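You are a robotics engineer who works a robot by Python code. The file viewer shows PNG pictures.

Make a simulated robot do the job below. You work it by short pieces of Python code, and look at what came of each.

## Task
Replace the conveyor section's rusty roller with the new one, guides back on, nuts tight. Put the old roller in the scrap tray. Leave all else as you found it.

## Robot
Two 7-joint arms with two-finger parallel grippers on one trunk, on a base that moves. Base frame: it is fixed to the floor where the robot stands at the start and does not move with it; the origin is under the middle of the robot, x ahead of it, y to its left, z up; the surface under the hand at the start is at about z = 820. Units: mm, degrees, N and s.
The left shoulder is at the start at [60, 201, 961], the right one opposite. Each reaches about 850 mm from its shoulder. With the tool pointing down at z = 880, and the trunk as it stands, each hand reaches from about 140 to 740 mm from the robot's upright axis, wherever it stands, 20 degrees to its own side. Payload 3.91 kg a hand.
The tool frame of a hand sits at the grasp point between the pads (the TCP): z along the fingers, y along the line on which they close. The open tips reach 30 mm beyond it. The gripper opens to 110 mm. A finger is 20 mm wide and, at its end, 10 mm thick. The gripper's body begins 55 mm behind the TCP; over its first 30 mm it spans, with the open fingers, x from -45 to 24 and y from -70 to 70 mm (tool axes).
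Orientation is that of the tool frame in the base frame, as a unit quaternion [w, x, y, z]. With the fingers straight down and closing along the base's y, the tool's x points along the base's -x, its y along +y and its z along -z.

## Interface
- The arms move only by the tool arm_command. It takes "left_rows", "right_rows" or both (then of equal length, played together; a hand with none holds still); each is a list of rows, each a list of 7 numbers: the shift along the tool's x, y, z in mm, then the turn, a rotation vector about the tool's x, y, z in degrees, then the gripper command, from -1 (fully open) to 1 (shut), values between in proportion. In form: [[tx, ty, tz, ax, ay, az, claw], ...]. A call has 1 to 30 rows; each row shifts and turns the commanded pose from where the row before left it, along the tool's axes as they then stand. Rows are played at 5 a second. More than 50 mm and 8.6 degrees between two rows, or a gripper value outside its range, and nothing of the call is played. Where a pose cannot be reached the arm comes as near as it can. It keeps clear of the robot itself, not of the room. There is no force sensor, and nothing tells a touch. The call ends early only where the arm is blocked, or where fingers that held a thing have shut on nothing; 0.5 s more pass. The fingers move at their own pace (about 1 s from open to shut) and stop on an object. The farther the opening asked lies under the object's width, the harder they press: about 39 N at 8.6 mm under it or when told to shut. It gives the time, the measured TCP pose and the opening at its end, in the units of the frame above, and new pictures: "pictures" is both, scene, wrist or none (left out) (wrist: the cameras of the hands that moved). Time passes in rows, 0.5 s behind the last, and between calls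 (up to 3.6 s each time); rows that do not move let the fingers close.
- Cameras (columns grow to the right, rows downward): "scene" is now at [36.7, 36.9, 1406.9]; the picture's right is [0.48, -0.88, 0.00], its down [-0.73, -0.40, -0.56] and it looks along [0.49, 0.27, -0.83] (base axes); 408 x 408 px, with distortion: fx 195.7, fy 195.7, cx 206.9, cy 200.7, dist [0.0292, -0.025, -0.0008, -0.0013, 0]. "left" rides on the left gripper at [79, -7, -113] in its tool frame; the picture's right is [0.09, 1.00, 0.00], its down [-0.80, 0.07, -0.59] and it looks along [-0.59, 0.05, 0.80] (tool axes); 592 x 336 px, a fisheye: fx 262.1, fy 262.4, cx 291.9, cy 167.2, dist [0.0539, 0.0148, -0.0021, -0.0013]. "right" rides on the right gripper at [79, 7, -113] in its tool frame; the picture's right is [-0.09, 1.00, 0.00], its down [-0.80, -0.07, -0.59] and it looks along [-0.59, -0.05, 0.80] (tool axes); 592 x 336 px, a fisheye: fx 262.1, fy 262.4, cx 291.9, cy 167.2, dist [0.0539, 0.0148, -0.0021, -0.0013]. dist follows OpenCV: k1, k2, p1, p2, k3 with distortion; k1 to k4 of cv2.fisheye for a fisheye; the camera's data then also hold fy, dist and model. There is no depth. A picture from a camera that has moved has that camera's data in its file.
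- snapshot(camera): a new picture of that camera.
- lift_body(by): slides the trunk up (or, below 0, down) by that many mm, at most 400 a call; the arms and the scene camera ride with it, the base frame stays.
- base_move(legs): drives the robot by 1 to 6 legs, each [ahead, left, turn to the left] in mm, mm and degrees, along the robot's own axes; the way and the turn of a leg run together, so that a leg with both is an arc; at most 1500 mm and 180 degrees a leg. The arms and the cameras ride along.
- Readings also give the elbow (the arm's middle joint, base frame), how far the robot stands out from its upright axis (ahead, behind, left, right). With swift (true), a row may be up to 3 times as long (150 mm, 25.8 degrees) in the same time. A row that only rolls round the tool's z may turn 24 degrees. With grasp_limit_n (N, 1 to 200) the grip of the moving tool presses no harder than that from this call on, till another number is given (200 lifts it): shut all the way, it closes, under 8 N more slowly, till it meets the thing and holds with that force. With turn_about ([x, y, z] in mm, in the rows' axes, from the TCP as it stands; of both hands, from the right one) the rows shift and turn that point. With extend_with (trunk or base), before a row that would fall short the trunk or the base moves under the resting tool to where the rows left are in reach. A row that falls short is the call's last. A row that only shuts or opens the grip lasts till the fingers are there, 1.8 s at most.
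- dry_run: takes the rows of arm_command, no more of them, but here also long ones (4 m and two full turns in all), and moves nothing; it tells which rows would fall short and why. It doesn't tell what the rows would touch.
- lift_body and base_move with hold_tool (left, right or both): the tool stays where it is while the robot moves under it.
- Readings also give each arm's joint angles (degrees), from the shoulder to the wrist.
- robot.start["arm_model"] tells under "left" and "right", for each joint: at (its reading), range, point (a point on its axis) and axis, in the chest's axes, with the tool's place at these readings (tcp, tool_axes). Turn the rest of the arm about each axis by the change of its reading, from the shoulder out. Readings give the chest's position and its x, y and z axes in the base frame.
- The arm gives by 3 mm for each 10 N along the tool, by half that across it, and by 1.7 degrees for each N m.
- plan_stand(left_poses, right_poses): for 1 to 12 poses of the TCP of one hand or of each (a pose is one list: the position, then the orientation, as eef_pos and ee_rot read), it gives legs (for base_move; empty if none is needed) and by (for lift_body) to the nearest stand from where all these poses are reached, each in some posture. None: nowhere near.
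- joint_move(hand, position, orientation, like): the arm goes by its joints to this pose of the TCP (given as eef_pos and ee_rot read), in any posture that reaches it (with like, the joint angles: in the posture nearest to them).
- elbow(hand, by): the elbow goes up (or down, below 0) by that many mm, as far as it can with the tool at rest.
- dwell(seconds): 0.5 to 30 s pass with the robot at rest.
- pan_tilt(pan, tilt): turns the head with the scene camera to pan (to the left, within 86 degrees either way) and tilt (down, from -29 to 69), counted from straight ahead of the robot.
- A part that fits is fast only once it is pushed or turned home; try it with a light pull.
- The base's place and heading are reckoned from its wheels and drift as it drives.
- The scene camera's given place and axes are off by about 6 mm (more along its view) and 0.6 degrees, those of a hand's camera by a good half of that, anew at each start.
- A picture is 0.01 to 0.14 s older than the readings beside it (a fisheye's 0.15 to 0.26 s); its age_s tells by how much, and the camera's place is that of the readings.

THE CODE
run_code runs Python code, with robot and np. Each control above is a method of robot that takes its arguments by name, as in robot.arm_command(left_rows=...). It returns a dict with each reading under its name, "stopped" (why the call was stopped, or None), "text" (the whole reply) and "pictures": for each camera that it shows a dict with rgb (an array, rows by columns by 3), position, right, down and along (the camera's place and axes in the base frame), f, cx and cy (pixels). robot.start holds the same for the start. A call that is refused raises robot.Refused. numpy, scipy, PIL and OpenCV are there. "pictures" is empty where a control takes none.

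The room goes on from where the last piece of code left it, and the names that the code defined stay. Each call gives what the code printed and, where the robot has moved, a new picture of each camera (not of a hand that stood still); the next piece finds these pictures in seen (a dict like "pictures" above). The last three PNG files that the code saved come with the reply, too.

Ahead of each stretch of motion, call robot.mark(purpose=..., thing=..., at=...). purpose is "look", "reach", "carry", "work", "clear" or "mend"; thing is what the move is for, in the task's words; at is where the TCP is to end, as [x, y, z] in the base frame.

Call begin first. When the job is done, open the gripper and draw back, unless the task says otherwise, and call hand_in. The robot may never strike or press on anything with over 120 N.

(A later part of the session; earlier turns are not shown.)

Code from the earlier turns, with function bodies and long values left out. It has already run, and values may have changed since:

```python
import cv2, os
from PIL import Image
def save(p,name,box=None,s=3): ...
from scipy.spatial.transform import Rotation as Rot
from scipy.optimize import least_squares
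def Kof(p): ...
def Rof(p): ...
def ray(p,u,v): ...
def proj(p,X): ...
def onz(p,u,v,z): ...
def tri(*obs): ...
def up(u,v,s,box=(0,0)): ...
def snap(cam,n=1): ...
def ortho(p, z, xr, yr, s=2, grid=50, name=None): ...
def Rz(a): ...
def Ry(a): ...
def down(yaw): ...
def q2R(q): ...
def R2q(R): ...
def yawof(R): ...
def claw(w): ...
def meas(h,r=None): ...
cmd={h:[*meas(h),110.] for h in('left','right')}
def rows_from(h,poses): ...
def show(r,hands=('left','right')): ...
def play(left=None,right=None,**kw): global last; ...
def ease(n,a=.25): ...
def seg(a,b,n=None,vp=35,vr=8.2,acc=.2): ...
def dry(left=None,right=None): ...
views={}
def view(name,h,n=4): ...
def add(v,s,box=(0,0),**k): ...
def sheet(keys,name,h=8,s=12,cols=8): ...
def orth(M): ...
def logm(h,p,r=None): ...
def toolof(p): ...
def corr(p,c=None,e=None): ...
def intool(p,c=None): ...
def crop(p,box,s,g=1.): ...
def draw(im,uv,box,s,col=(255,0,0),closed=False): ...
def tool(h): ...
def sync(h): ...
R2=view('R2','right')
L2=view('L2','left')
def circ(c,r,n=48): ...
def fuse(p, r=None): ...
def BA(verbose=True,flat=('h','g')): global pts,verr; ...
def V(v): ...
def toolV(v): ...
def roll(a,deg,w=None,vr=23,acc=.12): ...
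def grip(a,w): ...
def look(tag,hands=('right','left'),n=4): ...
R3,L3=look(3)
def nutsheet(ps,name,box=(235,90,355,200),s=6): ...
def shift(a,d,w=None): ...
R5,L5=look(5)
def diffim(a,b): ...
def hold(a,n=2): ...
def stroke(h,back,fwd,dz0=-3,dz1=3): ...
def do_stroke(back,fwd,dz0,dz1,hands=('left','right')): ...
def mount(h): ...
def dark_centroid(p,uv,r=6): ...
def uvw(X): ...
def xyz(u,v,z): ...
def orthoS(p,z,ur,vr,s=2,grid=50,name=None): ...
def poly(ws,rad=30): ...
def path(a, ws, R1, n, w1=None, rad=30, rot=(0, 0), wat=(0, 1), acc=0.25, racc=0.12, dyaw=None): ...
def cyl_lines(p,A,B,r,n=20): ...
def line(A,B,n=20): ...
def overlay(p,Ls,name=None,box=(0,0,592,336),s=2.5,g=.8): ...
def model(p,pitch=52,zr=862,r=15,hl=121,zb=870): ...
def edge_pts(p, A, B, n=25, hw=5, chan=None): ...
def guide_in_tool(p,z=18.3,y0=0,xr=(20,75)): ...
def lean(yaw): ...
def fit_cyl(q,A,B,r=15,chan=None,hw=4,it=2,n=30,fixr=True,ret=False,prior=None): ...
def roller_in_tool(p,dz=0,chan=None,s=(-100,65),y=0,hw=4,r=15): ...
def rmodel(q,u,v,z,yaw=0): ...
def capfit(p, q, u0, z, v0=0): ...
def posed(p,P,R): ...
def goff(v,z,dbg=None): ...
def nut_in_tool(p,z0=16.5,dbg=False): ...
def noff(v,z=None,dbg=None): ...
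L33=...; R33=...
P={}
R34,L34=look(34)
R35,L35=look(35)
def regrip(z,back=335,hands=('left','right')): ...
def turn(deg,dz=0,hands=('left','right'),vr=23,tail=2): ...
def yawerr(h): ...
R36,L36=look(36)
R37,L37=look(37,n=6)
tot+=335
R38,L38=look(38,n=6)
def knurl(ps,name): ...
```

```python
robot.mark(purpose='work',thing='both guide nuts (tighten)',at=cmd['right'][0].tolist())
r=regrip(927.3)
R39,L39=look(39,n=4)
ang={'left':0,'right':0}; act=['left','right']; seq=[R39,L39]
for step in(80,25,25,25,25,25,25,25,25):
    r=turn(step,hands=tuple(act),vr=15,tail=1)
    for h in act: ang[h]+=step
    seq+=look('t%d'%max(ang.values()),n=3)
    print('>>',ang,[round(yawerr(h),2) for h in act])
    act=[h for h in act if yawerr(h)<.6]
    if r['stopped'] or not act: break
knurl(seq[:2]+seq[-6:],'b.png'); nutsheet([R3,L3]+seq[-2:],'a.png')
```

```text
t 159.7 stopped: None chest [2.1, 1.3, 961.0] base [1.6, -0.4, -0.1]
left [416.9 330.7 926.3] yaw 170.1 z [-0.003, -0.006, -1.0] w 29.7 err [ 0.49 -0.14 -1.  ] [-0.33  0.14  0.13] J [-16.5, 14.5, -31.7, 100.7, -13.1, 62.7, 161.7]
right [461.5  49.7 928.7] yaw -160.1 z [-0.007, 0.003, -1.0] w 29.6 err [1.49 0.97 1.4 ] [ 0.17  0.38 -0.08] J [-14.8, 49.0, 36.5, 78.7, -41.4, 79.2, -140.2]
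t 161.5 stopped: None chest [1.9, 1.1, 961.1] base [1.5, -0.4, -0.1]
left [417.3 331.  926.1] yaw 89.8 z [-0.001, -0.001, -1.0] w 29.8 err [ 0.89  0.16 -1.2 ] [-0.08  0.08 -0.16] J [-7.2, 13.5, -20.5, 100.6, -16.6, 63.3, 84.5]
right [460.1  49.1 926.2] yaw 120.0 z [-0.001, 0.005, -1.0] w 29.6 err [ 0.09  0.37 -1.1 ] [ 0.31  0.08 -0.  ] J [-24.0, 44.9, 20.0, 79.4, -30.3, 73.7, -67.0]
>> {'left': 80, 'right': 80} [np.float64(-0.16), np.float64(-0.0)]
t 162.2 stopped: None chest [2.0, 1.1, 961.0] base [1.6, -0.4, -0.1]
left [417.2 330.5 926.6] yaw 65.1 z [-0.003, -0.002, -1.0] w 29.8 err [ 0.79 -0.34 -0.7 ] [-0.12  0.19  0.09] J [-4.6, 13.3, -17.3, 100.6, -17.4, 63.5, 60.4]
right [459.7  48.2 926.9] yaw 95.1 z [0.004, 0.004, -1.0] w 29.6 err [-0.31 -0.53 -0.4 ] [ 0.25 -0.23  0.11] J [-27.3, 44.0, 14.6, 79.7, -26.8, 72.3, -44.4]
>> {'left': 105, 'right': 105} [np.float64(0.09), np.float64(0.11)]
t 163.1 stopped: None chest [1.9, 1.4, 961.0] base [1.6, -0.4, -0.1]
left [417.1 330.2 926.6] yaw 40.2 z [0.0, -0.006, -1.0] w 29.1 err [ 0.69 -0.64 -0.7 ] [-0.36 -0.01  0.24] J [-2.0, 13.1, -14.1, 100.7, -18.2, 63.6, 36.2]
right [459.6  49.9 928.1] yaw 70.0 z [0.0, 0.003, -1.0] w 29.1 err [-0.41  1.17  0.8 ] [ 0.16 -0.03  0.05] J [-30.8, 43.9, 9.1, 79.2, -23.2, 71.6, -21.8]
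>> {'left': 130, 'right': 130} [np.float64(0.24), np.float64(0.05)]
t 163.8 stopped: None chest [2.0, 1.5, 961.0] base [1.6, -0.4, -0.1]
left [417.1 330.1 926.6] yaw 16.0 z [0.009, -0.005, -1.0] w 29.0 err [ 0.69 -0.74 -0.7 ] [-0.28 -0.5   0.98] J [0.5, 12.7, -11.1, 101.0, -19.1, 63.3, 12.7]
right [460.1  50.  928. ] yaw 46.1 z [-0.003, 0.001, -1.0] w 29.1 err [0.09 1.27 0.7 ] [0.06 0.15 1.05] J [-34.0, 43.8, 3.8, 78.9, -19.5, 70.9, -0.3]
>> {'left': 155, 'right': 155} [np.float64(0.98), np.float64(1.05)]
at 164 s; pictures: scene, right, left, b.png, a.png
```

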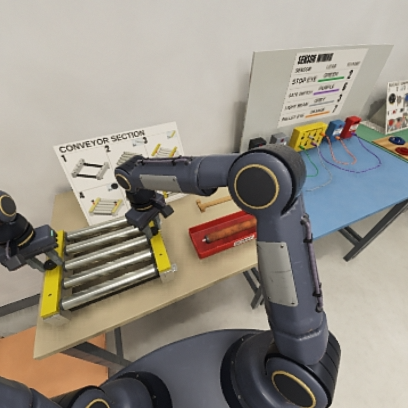

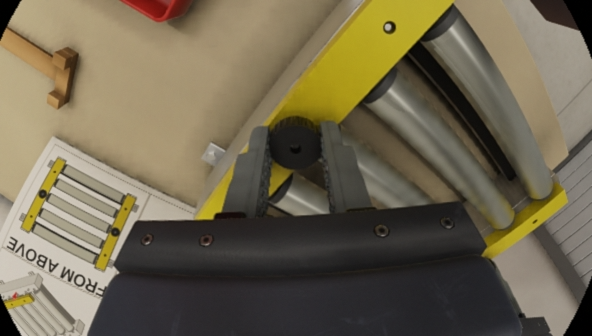

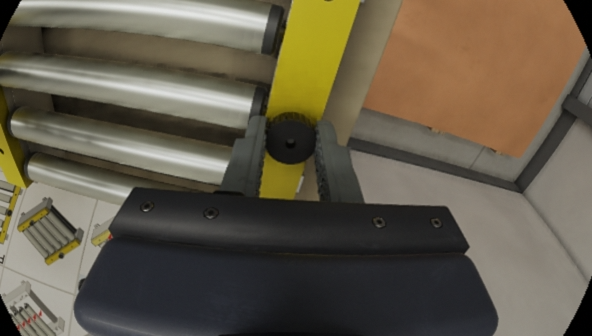

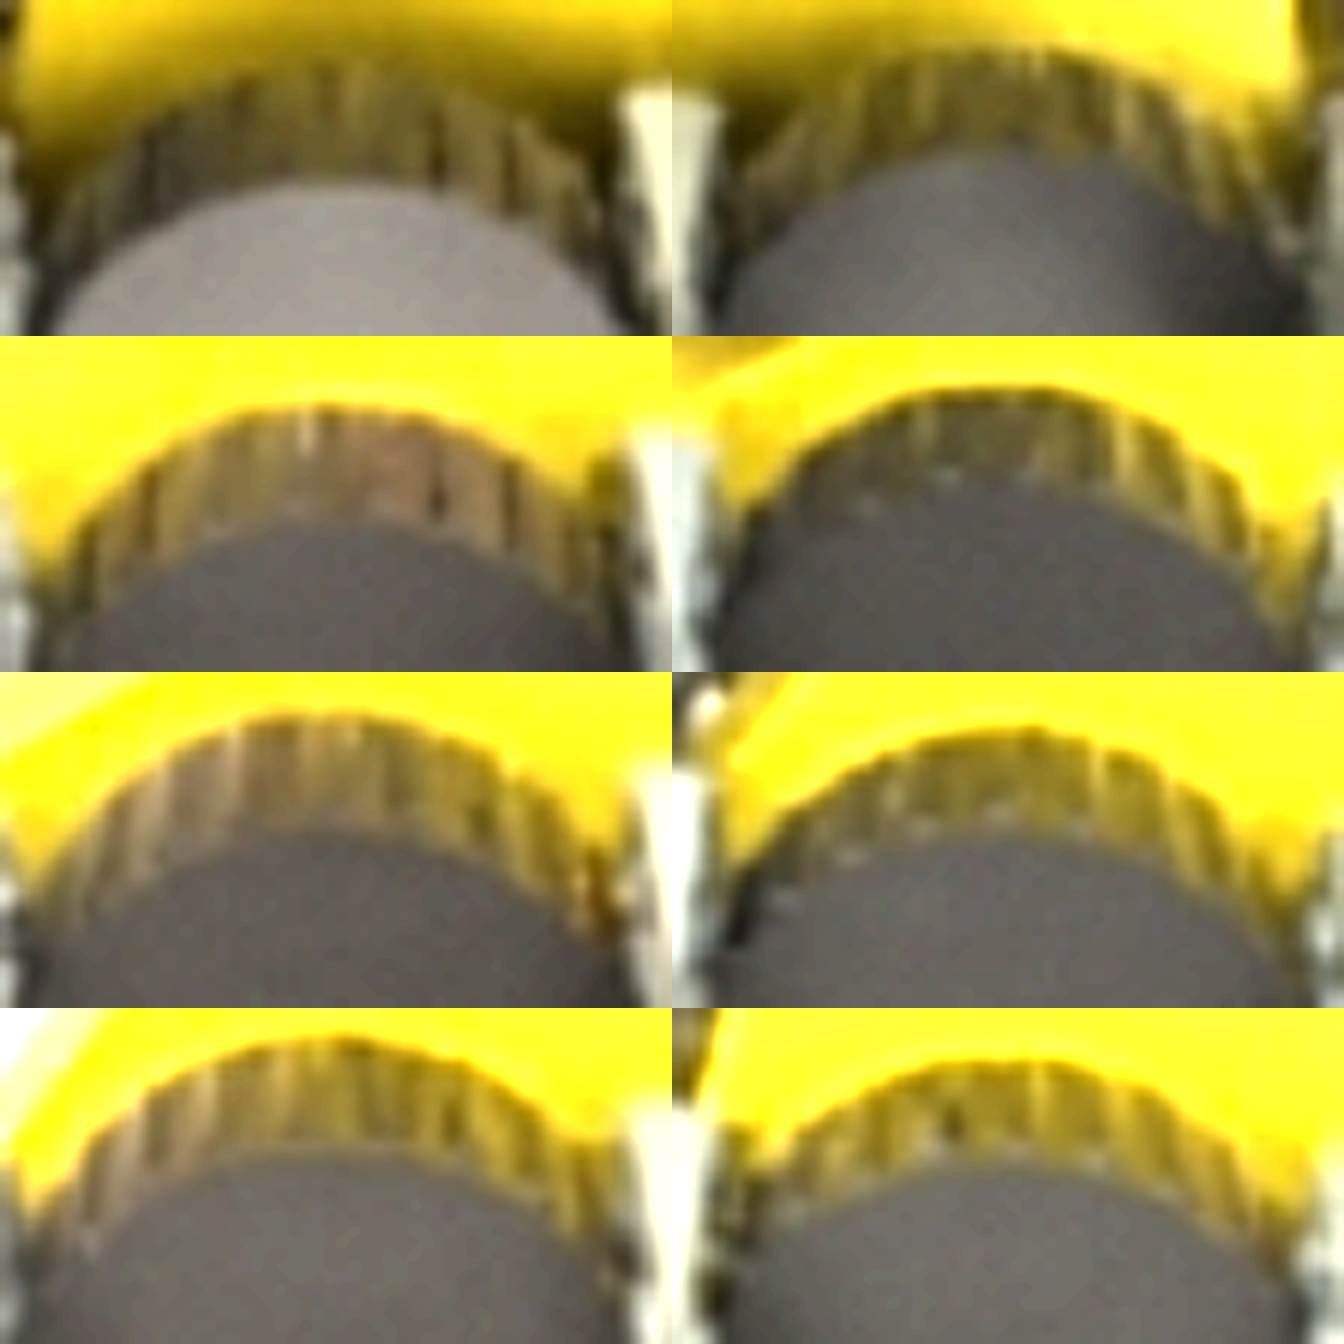

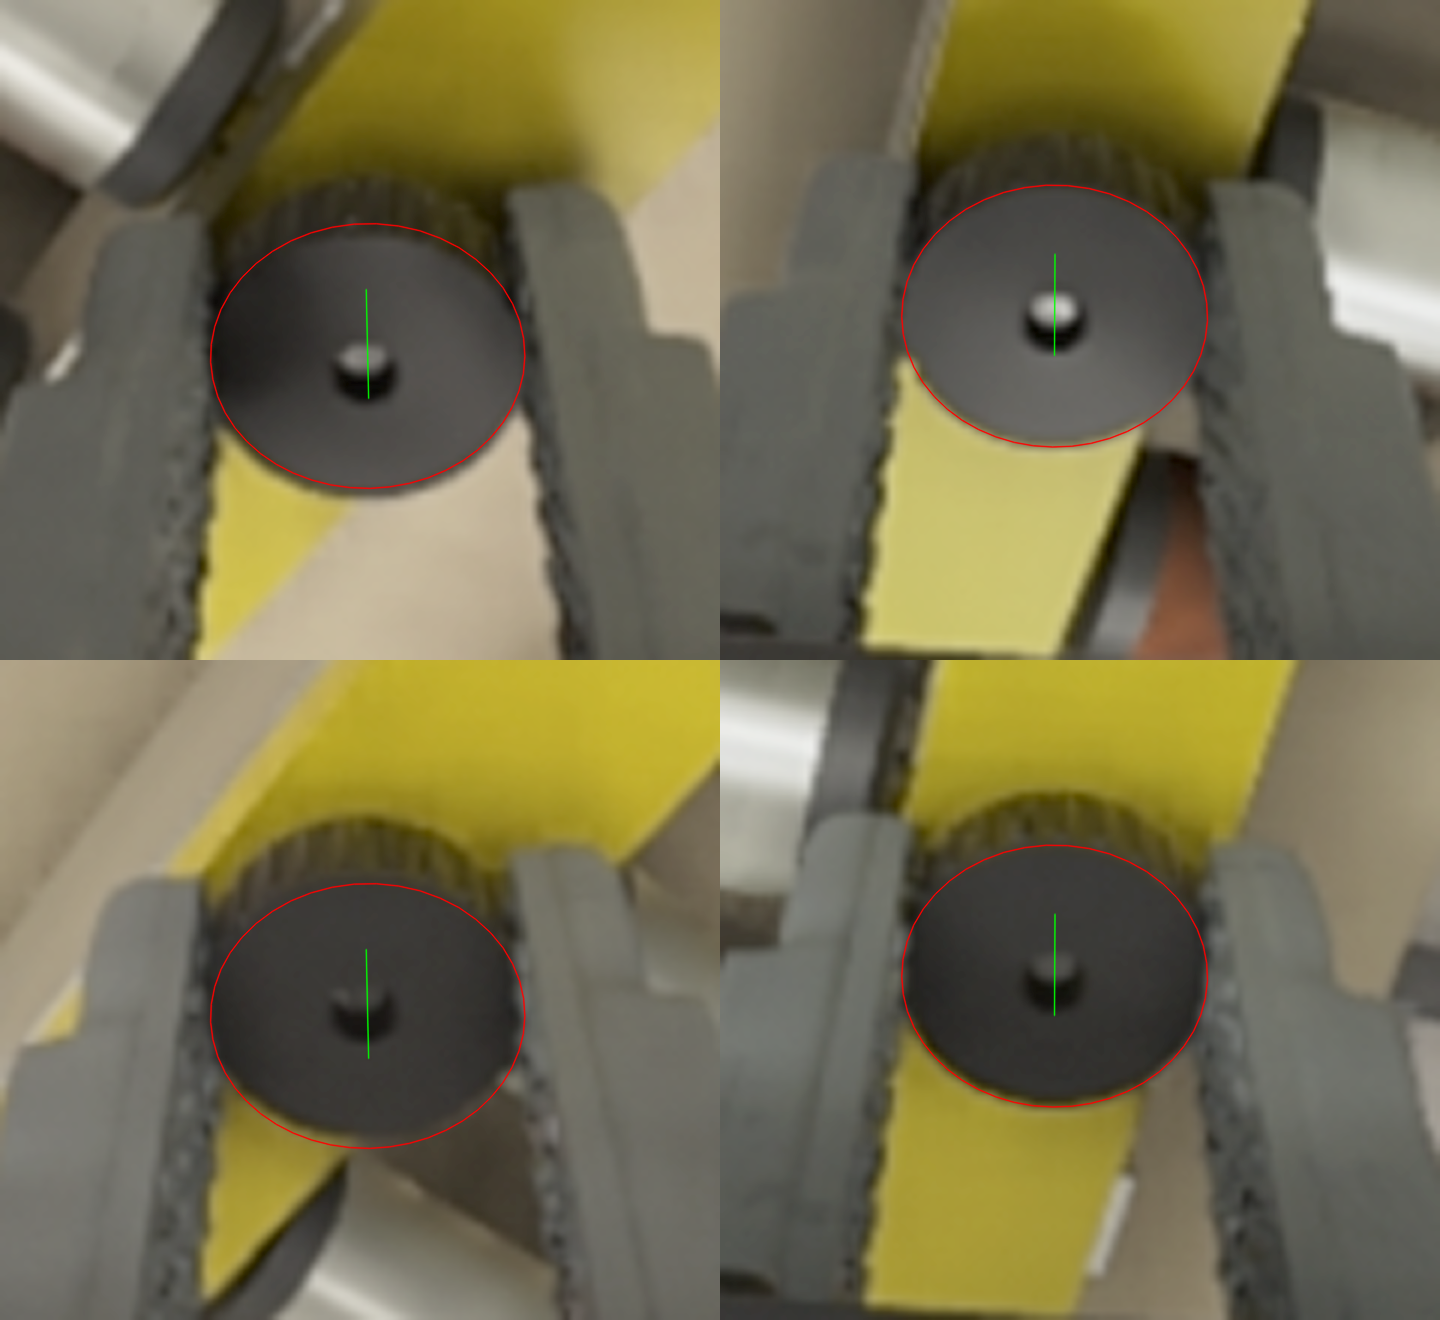

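```python
r=turn(22.5,vr=8,tail=2)
seq+=look('t178',n=6)
print([round(yawerr(h),2) for h in cmd])
def unwrap(p):
    q=intool(p); c=np.array([0,0,16.5]); 
    # nut centre from its lower outline against the yellow guide
    im=p['rgb'].astype(np.float32); g=im[...,0]+im[...,1]-2*im[...,2]; E=[]
    for a in np.radians(np.arange(-55,56,3)):
        s=np.arange(11,20,.1); uv=proj(q,np.c_[s*np.cos(a),s*np.sin(a),np.full(len(s),28.5)]).astype(np.float32)
        v=cv2.remap(g,uv[None,:,0],uv[None,:,1],cv2.INTER_CUBIC)[0]; k=np.gradient(v).argmax(); E.append([s[k]*np.cos(a),s[k]*np.sin(a)])
    E=np.array(E); c=least_squares(lambda c:np.linalg.norm(E-c,axis=1)-15,[0,0],loss='soft_l1',f_scale=.2).x
    yaw=yawof(p['tool'][1]); A=np.arange(-55,55,.125); Z=np.linspace(28,18,60)
    AA,ZZ=np.meshgrid(np.radians(A),Z); uv=proj(q,np.c_[c[0]+15*np.cos(AA.ravel()),c[1]+15*np.sin(AA.ravel()),ZZ.ravel()]).astype(np.float32)
    t=cv2.remap(im.mean(2),uv[:,0].reshape(AA.shape),uv[:,1].reshape(AA.shape),cv2.INTER_CUBIC)
    pr=t[15:50].mean(0); pr=pr-cv2.GaussianBlur(pr[None],(0,0),60)[0]; wa=np.radians(yaw-A)
    out=[]
    for N in(24,48):
        z=(pr*np.hanning(len(pr))*np.exp(1j*N*wa)).sum()/len(pr); out+=[abs(z),np.degrees(np.angle(z))/N%(360/N)]
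    best=max(range(16,40),key=lambda N:abs((pr*np.hanning(len(pr))*np.exp(1j*N*wa)).sum()))
    print(p['cam'],'yaw %.1f'%yaw,'c',c,'amp,phase in room',np.array(out),best)
    t=np.clip((t-t[15:50].mean())*9+128,0,255).astype(np.uint8); return t,yaw
rowsI=[]
for k,y0 in((0,120),(1,90)):
    for p in seq[2+k::2]:
        t,yaw=unwrap(p); cv=np.zeros((70,1800),np.uint8); o=int(round((y0+1-yaw)*8)); cv[:60,o:o+t.shape[1]]=t; rowsI.append(cv)
Image.fromarray(np.vstack(rowsI)).save('a.png')
knurl(seq[-6:],'b.png')
```

```text
t 165.3 stopped: None chest [2.1, 1.5, 961.0] base [1.6, -0.4, -0.1]
left [417.4 330.  926.5] yaw -7.2 z [0.004, -0.004, -1.0] w 29.5 err [ 0.99 -0.84 -0.8 ] [-0.24 -0.21  0.28] J [2.8, 12.8, -8.4, 100.8, -19.8, 63.8, -9.7]
right [461.5  50.4 927.3] yaw 22.8 z [-0.001, 0.006, -1.0] w 29.6 err [1.49 1.67 0.  ] [0.34 0.07 0.34] J [-37.1, 43.6, -1.3, 79.2, -15.8, 69.9, 20.4]
[np.float64(0.28), np.float64(0.34)]
right yaw 119.9 c [-1.3   0.16] amp,phase in room [0.26 2.11 0.18 1.34] 20
right yaw 95.1 c [-1.43 -0.28] amp,phase in room [0.07 3.42 0.1  5.01] 20
right yaw 70.1 c [ 0.05 -0.69] amp,phase in room [0.42 8.37 0.13 7.13] 20
right yaw 46.1 c [ 0.82 -0.36] amp,phase in room [0.58 5.96 0.07 3.67] 26
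right yaw 22.8 c [ 0.74 -0.27] amp,phase in room [0.31 1.96 0.02 2.91] 20
left yaw 89.9 c [-0.13  0.04] amp,phase in room [0.54 9.9  0.32 4.47] 20
left yaw 65.1 c [-0.01 -0.06] amp,phase in room [0.61 0.93 0.21 1.56] 20
left yaw 40.2 c [-0.55  0.13] amp,phase in room [ 0.34 10.64  0.19  5.54] 20
left yaw 16.0 c [-0.05 -0.  ] amp,phase in room [ 0.49 12.26  0.18  6.43] 19
left yaw -7.2 c [-0.03 -0.03] amp,phase in room [ 0.08 14.23  0.06  5.77] 19
at 165 s; pictures: scene, right, left, a.png, b.png
```

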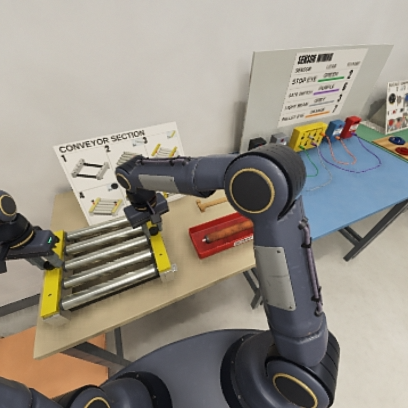

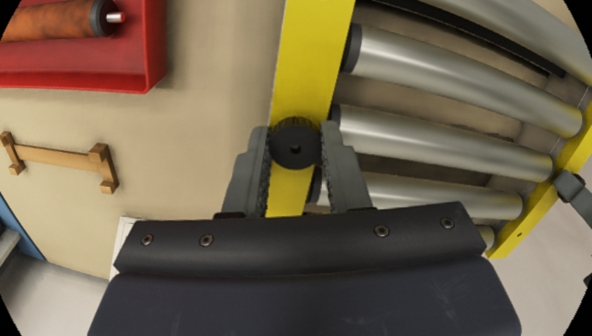

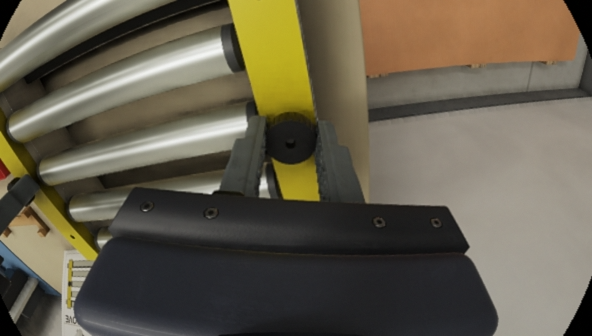

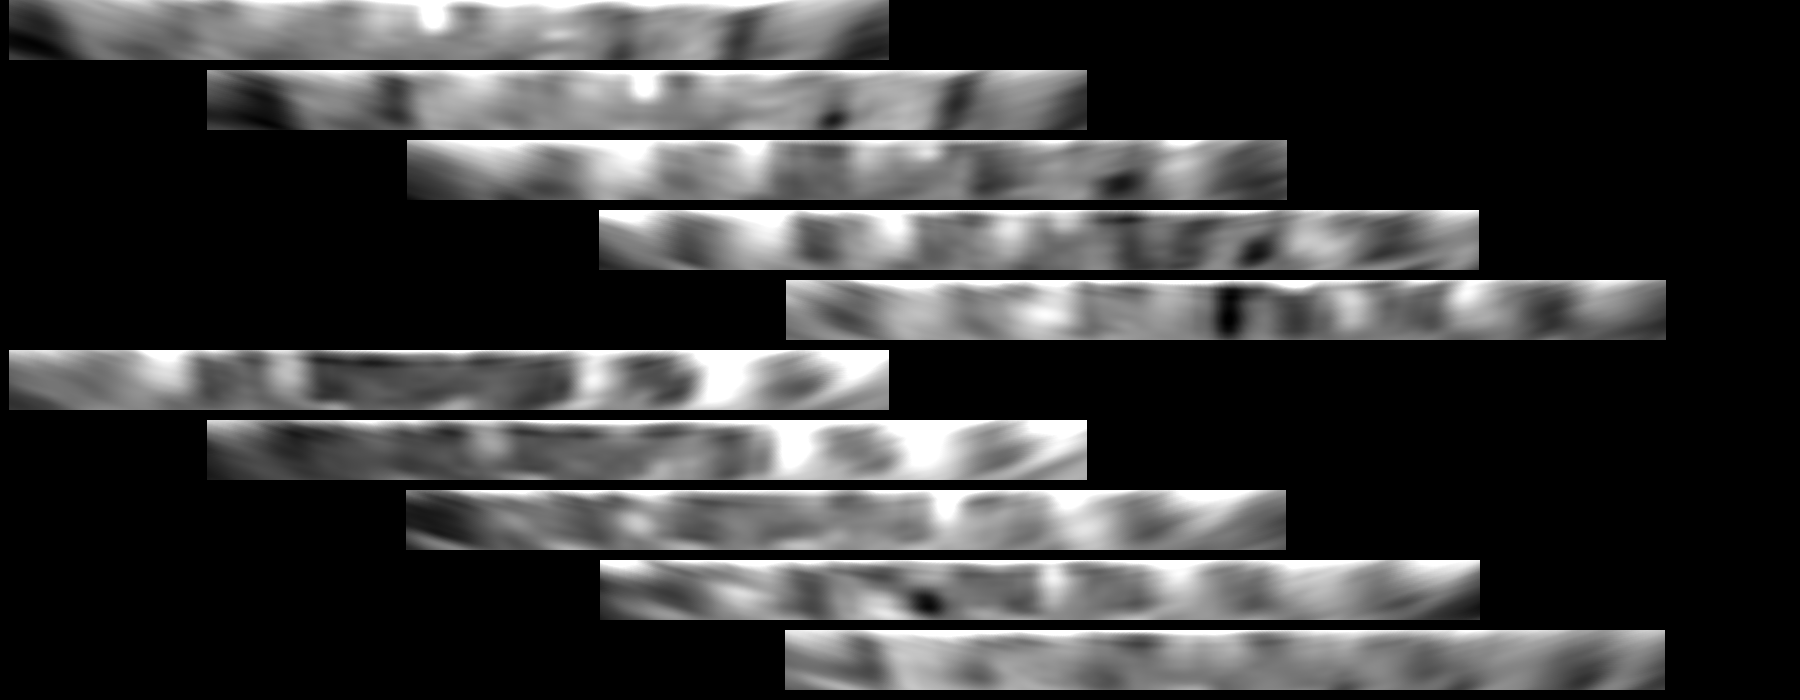

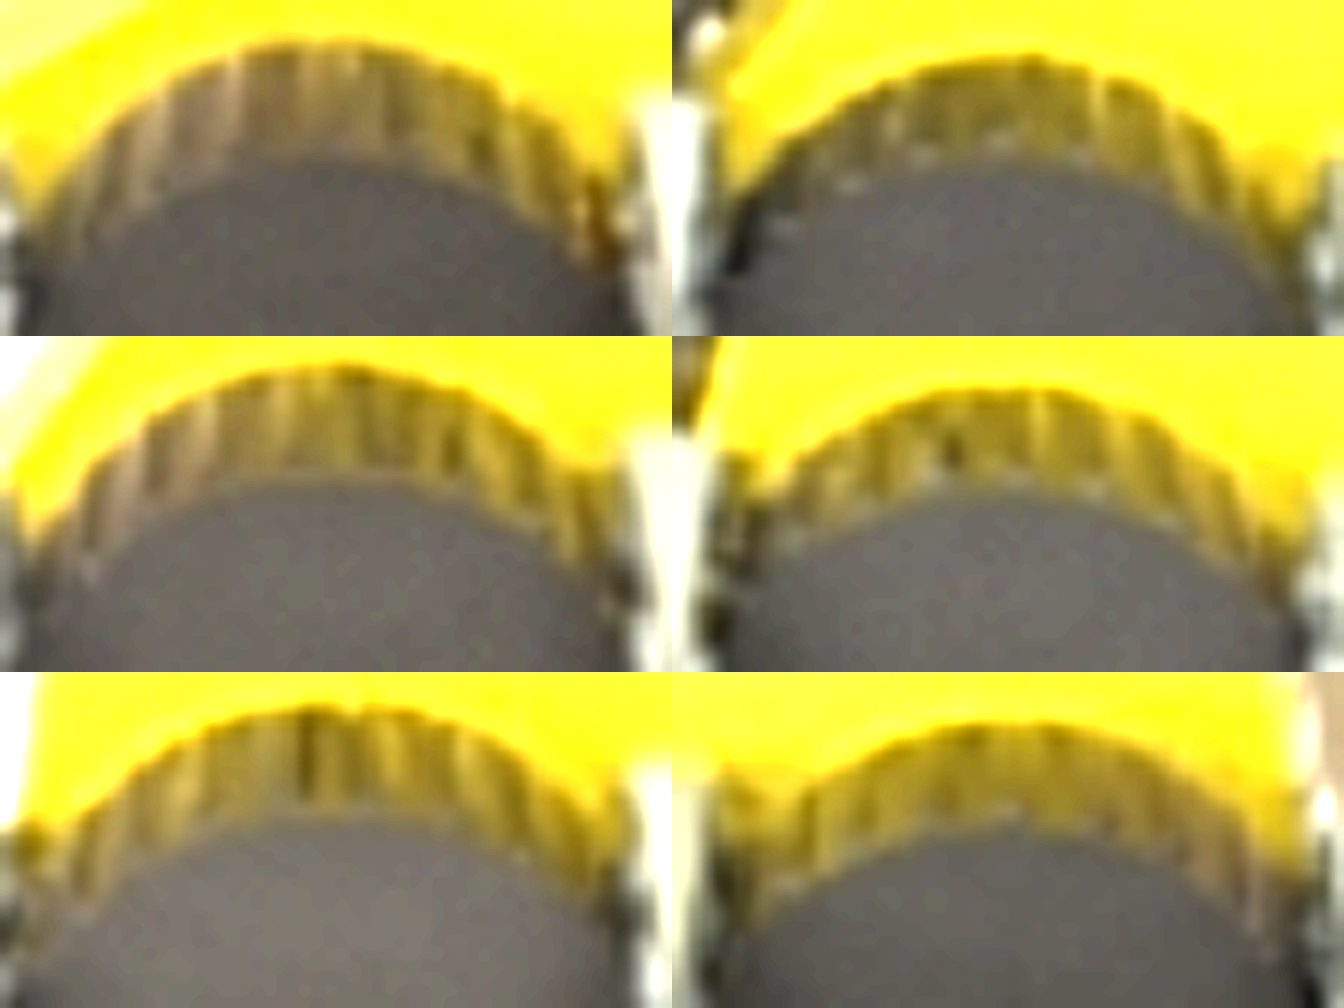

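```python
def ribphase(p):
    q=intool(p); im=p['rgb'].astype(np.float32); g=im[...,0]+im[...,1]; As=np.arange(-40,40.1,.5); rr=[]
    for a in np.radians(As):
        s=np.arange(11,20,.05); uv=proj(q,np.c_[s*np.cos(a),s*np.sin(a),np.full(len(s),28.5)]).astype(np.float32)
        v=cv2.remap(g,uv[None,:,0],uv[None,:,1],cv2.INTER_CUBIC)[0]; d=np.gradient(cv2.GaussianBlur(v[None],(0,0),3)[0]); w=np.clip(d-.4*d.max(),0,None); rr.append(w@s/w.sum())
    rr=np.array(rr); E=np.c_[rr*np.cos(np.radians(As)),rr*np.sin(np.radians(As))]
    c=least_squares(lambda c:np.linalg.norm(E-[c[0],-.2*(p['cam']=='right')],axis=1)-15,[0]).x; D=E-[c[0],-.2*(p['cam']=='right')]
    A=np.arctan2(D[:,1],D[:,0]); res=np.linalg.norm(D,axis=1); res-=np.polyval(np.polyfit(A,res,3),A); yaw=yawof(p['tool'][1])
    z=(res*np.exp(20j*(np.radians(yaw)-A))).mean()*2; zt=(res*np.exp(-20j*A)).mean()*2
    print(p['cam'],'yaw %.1f amp %.3f room phase %.1f tool phase %.1f'%(yaw,abs(z),np.degrees(np.angle(z))/20%18,np.degrees(np.angle(zt))/20%18))
for k,p0 in((0,[R2,R3]),(1,[L2,L3])):
    for p in p0+seq[k::2]: ribphase(p)
    print()
```

```text
right yaw -130.0 amp 0.132 room phase 13.1 tool phase 17.0
right yaw -129.9 amp 0.172 room phase 3.6 tool phase 7.5
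right yaw -160.1 amp 0.354 room phase 10.2 tool phase 8.3
right yaw 119.9 amp 0.095 room phase 10.3 tool phase 16.4
right yaw 95.1 amp 0.203 room phase 7.7 tool phase 2.6
right yaw 70.1 amp 0.250 room phase 14.1 tool phase 16.0
right yaw 46.1 amp 0.154 room phase 11.4 tool phase 1.4
right yaw 22.8 amp 0.046 room phase 5.4 tool phase 0.6

left yaw -160.0 amp 0.199 room phase 10.1 tool phase 8.1
left yaw -159.9 amp 0.171 room phase 7.5 tool phase 5.4
left yaw 170.2 amp 0.035 room phase 15.2 tool phase 7.0
left yaw 89.9 amp 0.050 room phase 4.1 tool phase 4.3
left yaw 65.1 amp 0.051 room phase 1.3 tool phase 8.2
left yaw 40.2 amp 0.071 room phase 2.1 tool phase 15.9
left yaw 16.0 amp 0.134 room phase 12.2 tool phase 14.2
left yaw -7.2 amp 0.166 room phase 2.2 tool phase 9.3
at 165 s; pictures: none, as the robot has not moved
```

```python
def shadephase(p):
    q=intool(p); im=p['rgb'].astype(np.float32); g=im[...,0]+im[...,1]; cy=-.2*(p['cam']=='right'); E=[]
    for a in np.radians(np.arange(160,201,2)):
        s=np.arange(11,20,.05); uv=proj(q,np.c_[s*np.cos(a),s*np.sin(a),np.full(len(s),16.5)]).astype(np.float32)
        v=cv2.remap(g,uv[None,:,0],uv[None,:,1],cv2.INTER_CUBIC)[0]; d=np.gradient(v); w=np.clip(d-.4*d.max(),0,None); x=w@s/w.sum(); E.append([x*np.cos(a),x*np.sin(a)])
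    cx=least_squares(lambda c:np.linalg.norm(np.array(E)-[c[0],cy],axis=1)-14.7,[0]).x[0]
    A=np.radians(np.arange(-54,54,.25)); AA,ZZ=np.meshgrid(A,np.linspace(20,25,12)); uv=proj(q,np.c_[cx+14.6*np.cos(AA.ravel()),cy+14.6*np.sin(AA.ravel()),ZZ.ravel()]).astype(np.float32)
    pr=np.log(cv2.remap(g,uv[:,0].reshape(AA.shape),uv[:,1].reshape(AA.shape),cv2.INTER_CUBIC).mean(0)); pr=pr-cv2.GaussianBlur(pr[None],(0,0),30)[0]; yaw=yawof(p['tool'][1])
    o=[]
    for m in(A<0,A>0):
        zt=(pr*np.exp(-20j*A))[m].mean()*2; o+=[abs(zt),np.degrees(np.angle(zt))/20%18,(np.degrees(np.angle(zt))/20+yaw)%18]
    print(p['cam'],'yaw %6.1f cx %5.2f'%(yaw,cx),'| amp %.3f tool %4.1f room %4.1f | amp %.3f tool %4.1f room %4.1f'%tuple(o))
for k,p0 in((0,[R2,R3,R5]),(1,[L2,L3,L5])):
    for p in p0+seq[k::2]: shadephase(p)
    print()
```

```text
right yaw -130.0 cx  1.76 | amp 0.101 tool  4.9 room  0.9 | amp 0.196 tool  1.6 room 15.6
right yaw -129.9 cx -2.11 | amp 0.059 tool  7.2 room  3.3 | amp 0.066 tool  2.4 room 16.4
right yaw -174.9 cx -2.08 | amp 0.083 tool  6.8 room 12.0 | amp 0.098 tool  1.7 room  6.9
right yaw -160.1 cx -1.68 | amp 0.073 tool  6.7 room  8.6 | amp 0.093 tool  4.5 room  6.5
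right yaw  119.9 cx -1.71 | amp 0.086 tool  7.8 room  1.7 | amp 0.090 tool  4.2 room 16.1
right yaw   95.1 cx -1.67 | amp 0.116 tool  7.3 room 12.4 | amp 0.102 tool  4.3 room  9.3
right yaw   70.1 cx -0.30 | amp 0.088 tool 16.0 room 14.1 | amp 0.106 tool 11.8 room  9.9
right yaw   46.1 cx -0.59 | amp 0.051 tool  5.6 room 15.7 | amp 0.068 tool 15.7 room  7.8
right yaw   22.8 cx  0.40 | amp 0.097 tool  7.3 room 12.1 | amp 0.074 tool  2.8 room  7.6

left yaw -160.0 cx  1.10 | amp 0.031 tool  8.9 room 10.9 | amp 0.114 tool  6.7 room  8.7
left yaw -159.9 cx -0.90 | amp 0.026 tool  3.5 room  5.7 | amp 0.116 tool  1.6 room  3.7
left yaw  155.2 cx -0.87 | amp 0.108 tool  6.0 room 17.2 | amp 0.111 tool 17.9 room 11.1
left yaw  170.2 cx -0.59 | amp 0.075 tool  4.5 room 12.7 | amp 0.148 tool 14.6 room  4.8
left yaw   89.9 cx -0.63 | amp 0.066 tool  3.3 room  3.2 | amp 0.164 tool 16.6 room 16.4
left yaw   65.1 cx -0.66 | amp 0.029 tool 17.9 room 11.0 | amp 0.152 tool 16.1 room  9.2
left yaw   40.2 cx -1.06 | amp 0.053 tool  6.1 room 10.3 | amp 0.072 tool  2.9 room  7.1
left yaw   16.0 cx -0.70 | amp 0.096 tool  3.9 room  1.9 | amp 0.071 tool 15.1 room 13.0
left yaw   -7.2 cx -0.67 | amp 0.064 tool  5.5 room 16.4 | amp 0.061 tool 15.3 room  8.2
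at 165 s; pictures: none, as the robot has not moved
```

```python
robot.mark(purpose='work',thing='left guide nut (tighten)',at=cmd['left'][0].tolist())
r=turn(9,hands=('left',),vr=8,tail=2)
R40,L40=look(40,n=6)
for p in(seq[-1],L40): shadephase(p)
knurl([seq[-1],seq[-1],L40,L40],'b.png')
```

```text
t 166.1 stopped: None chest [2.0, 1.4, 961.1] base [1.6, -0.4, -0.1]
left [417.5 330.  926.6] yaw -16.1 z [-0.001, -0.006, -1.0] w 29.2 err [ 1.09 -0.84 -0.7 ] [-0.34  0.05  0.4 ] J [3.8, 12.9, -7.3, 100.5, -19.8, 64.2, -18.7]
left yaw   -7.2 cx -0.67 | amp 0.064 tool  5.5 room 16.4 | amp 0.061 tool 15.3 room  8.2
left yaw  -16.1 cx -0.53 | amp 0.043 tool 17.1 room  0.9 | amp 0.090 tool 10.0 room 11.8
at 166 s; pictures: scene, left, b.png
```

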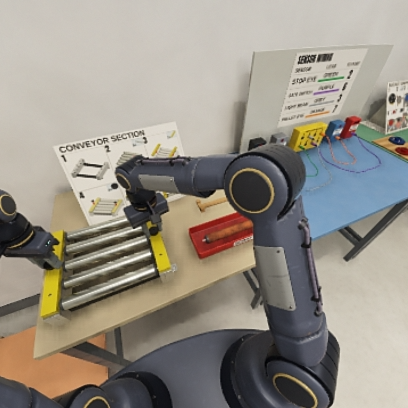

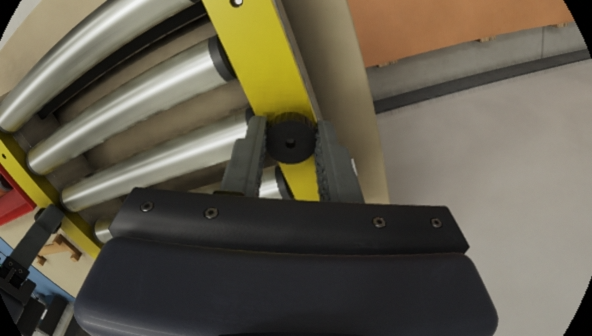

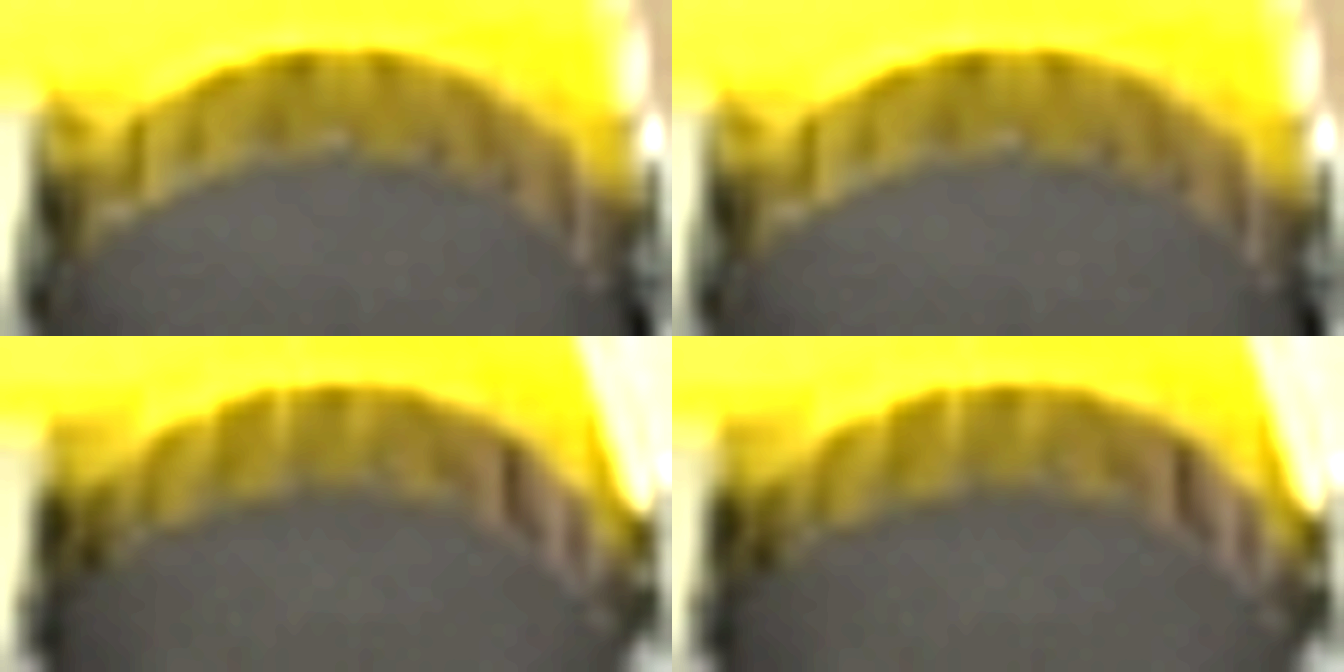

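```python
EL=np.array([345,345,1060.]);ER=np.array([385,0,1050.])
robot.mark(purpose='clear',thing='both guide nuts',at=ER.tolist())
pl=grip(cmd['left'],52); pr=grip(cmd['right'],52)
pl+=path(pl[-1],[cmd['left'][0]+[0,0,70],EL],down(0),8,w1=110,rad=35,rot=(1,0),wat=(.2,1))
pr+=path(pr[-1],[cmd['right'][0]+[0,0,70],ER],down(5),8,w1=110,rad=35,rot=(1,0),wat=(.2,1))
r=play(pl+hold(pl[-1],2),pr)
R41,L41=look(41,n=6)
S6=snap('scene',6); save(S6,'c.png',(20,110,330,370),4.5)
for v,n in(('R41','a.png'),('L41','b.png')):
    q=V(v); overlay(q,[circ(pts[k],3.5) for k in('hRn','hLn','hRf','hLf')]+[circ(pts[k],15) for k in('nutR','nutL')],n,g=1)
```

```text
len 162 max step 27.0 mm 2.68 deg
len 168 max step 28.0 mm 2.84 deg
t 169.2 stopped: None chest [1.6, 1.3, 961.0] base [1.6, -0.4, -0.1]
left [ 345.9  346.2 1059.3] yaw -0.2 z [0.006, -0.0, -1.0] w 109.9 err [ 0.9  1.2 -0.7] [-0.   -0.34 -0.23] J [-0.2, -4.6, -5.8, 94.9, -20.4, 87.5, -5.3]
right [ 386.3    0.6 1049.7] yaw 4.7 z [0.002, 0.006, -1.0] w 109.9 err [ 1.3  0.6 -0.3] [ 0.35 -0.1  -0.3 ] J [-44.3, 24.3, -3.9, 84.5, -13.3, 84.3, 38.7]
at 169 s; pictures: scene, right, left, c.png, a.png, b.png
```

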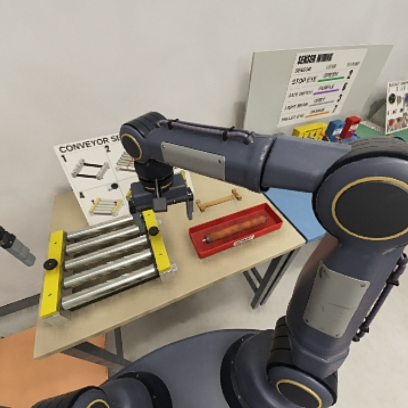

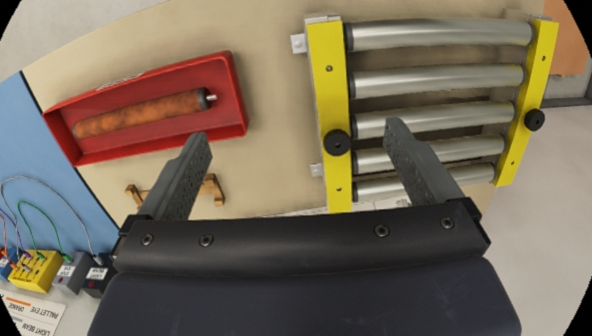

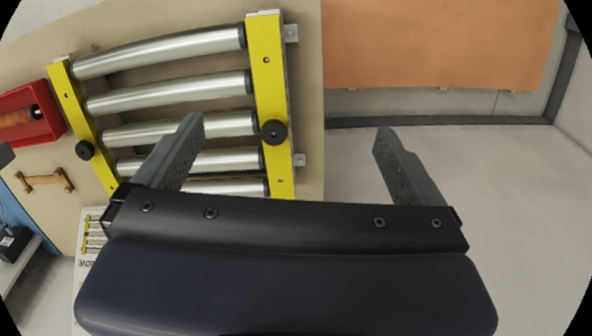

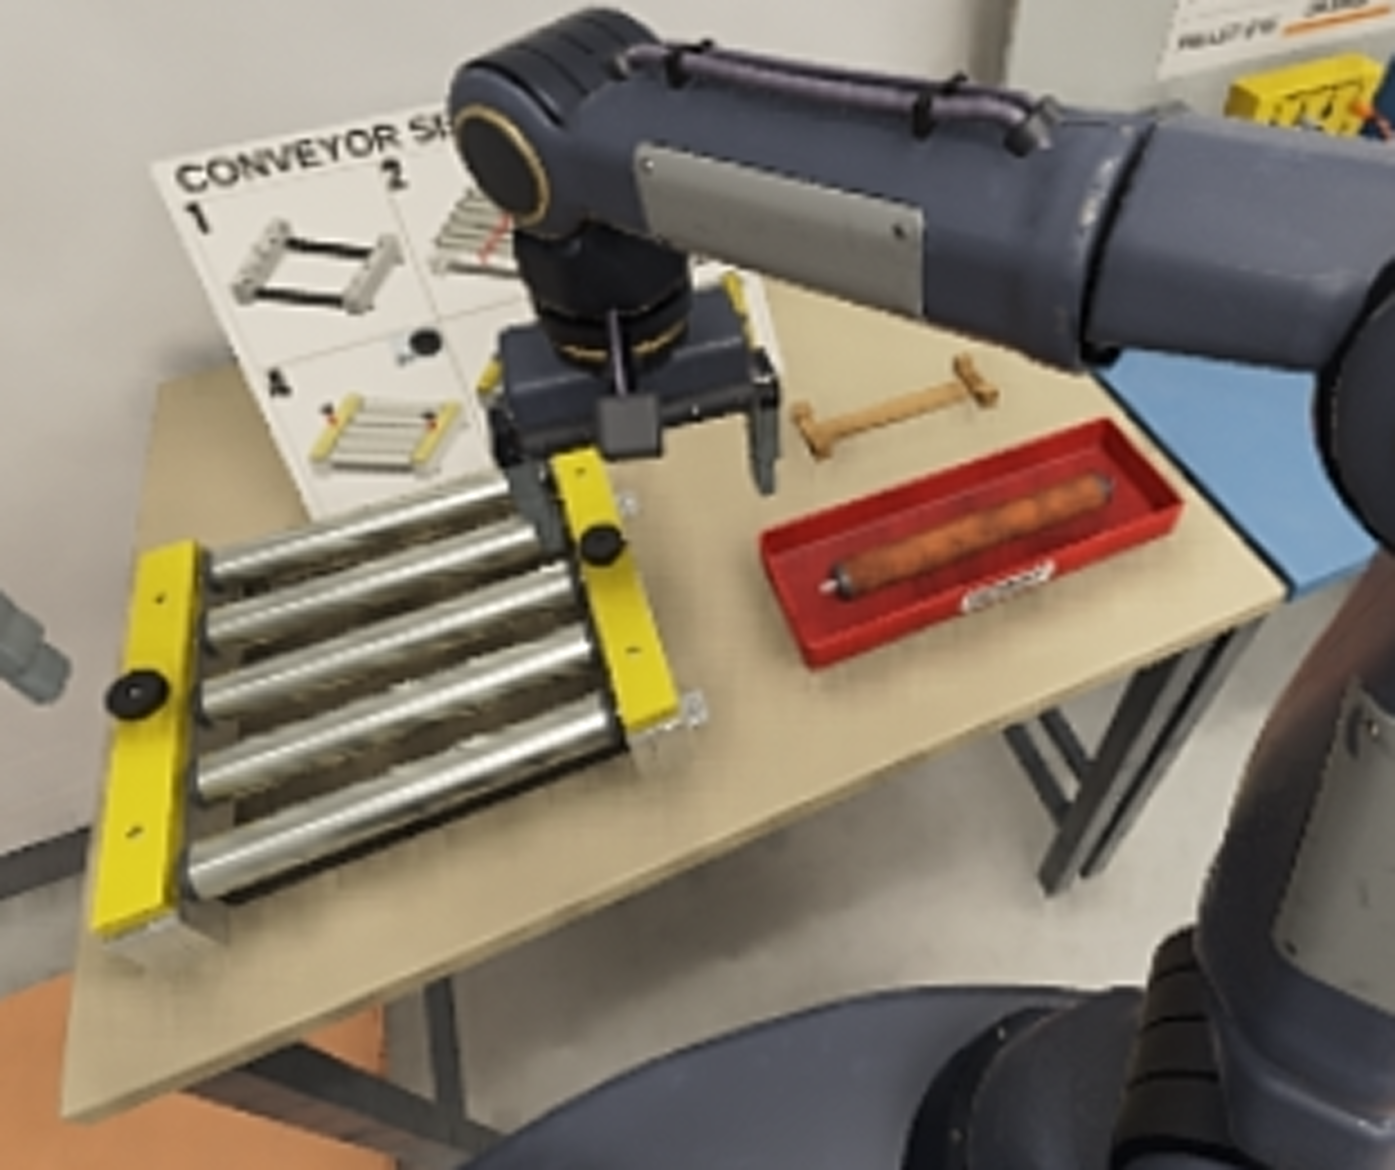

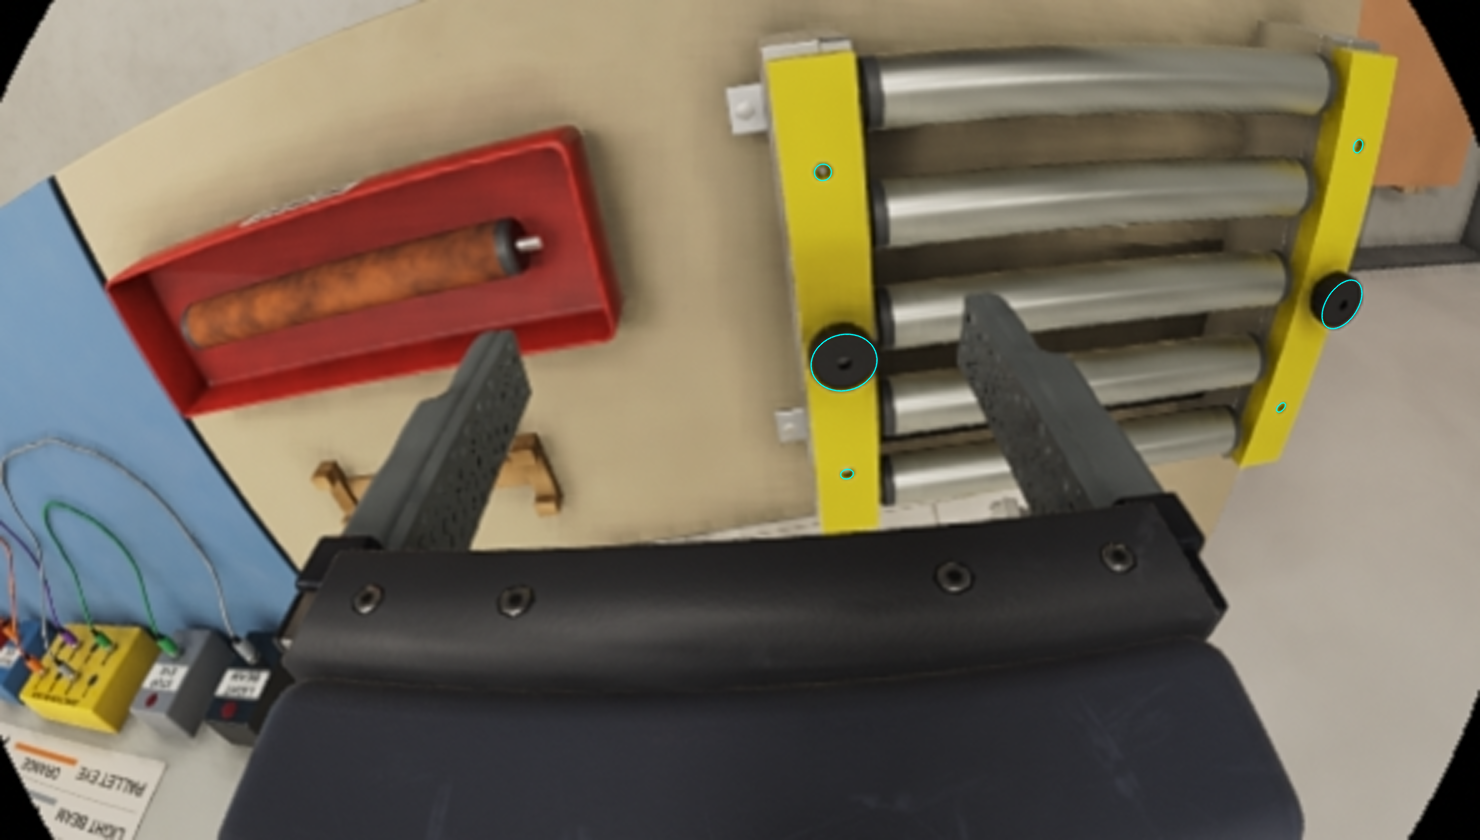

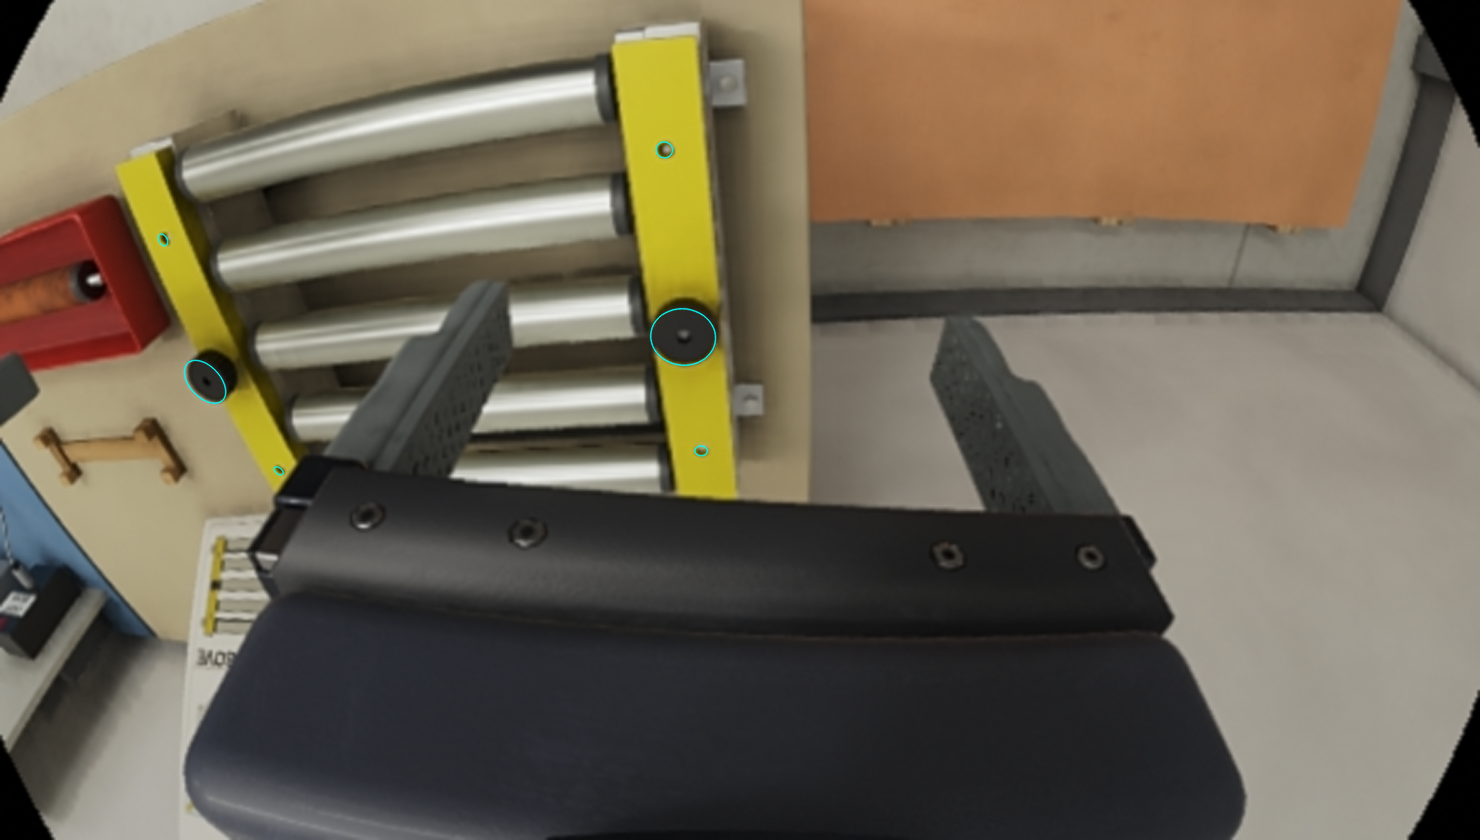

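Request:
hand_in()

```text
Handed in.
```

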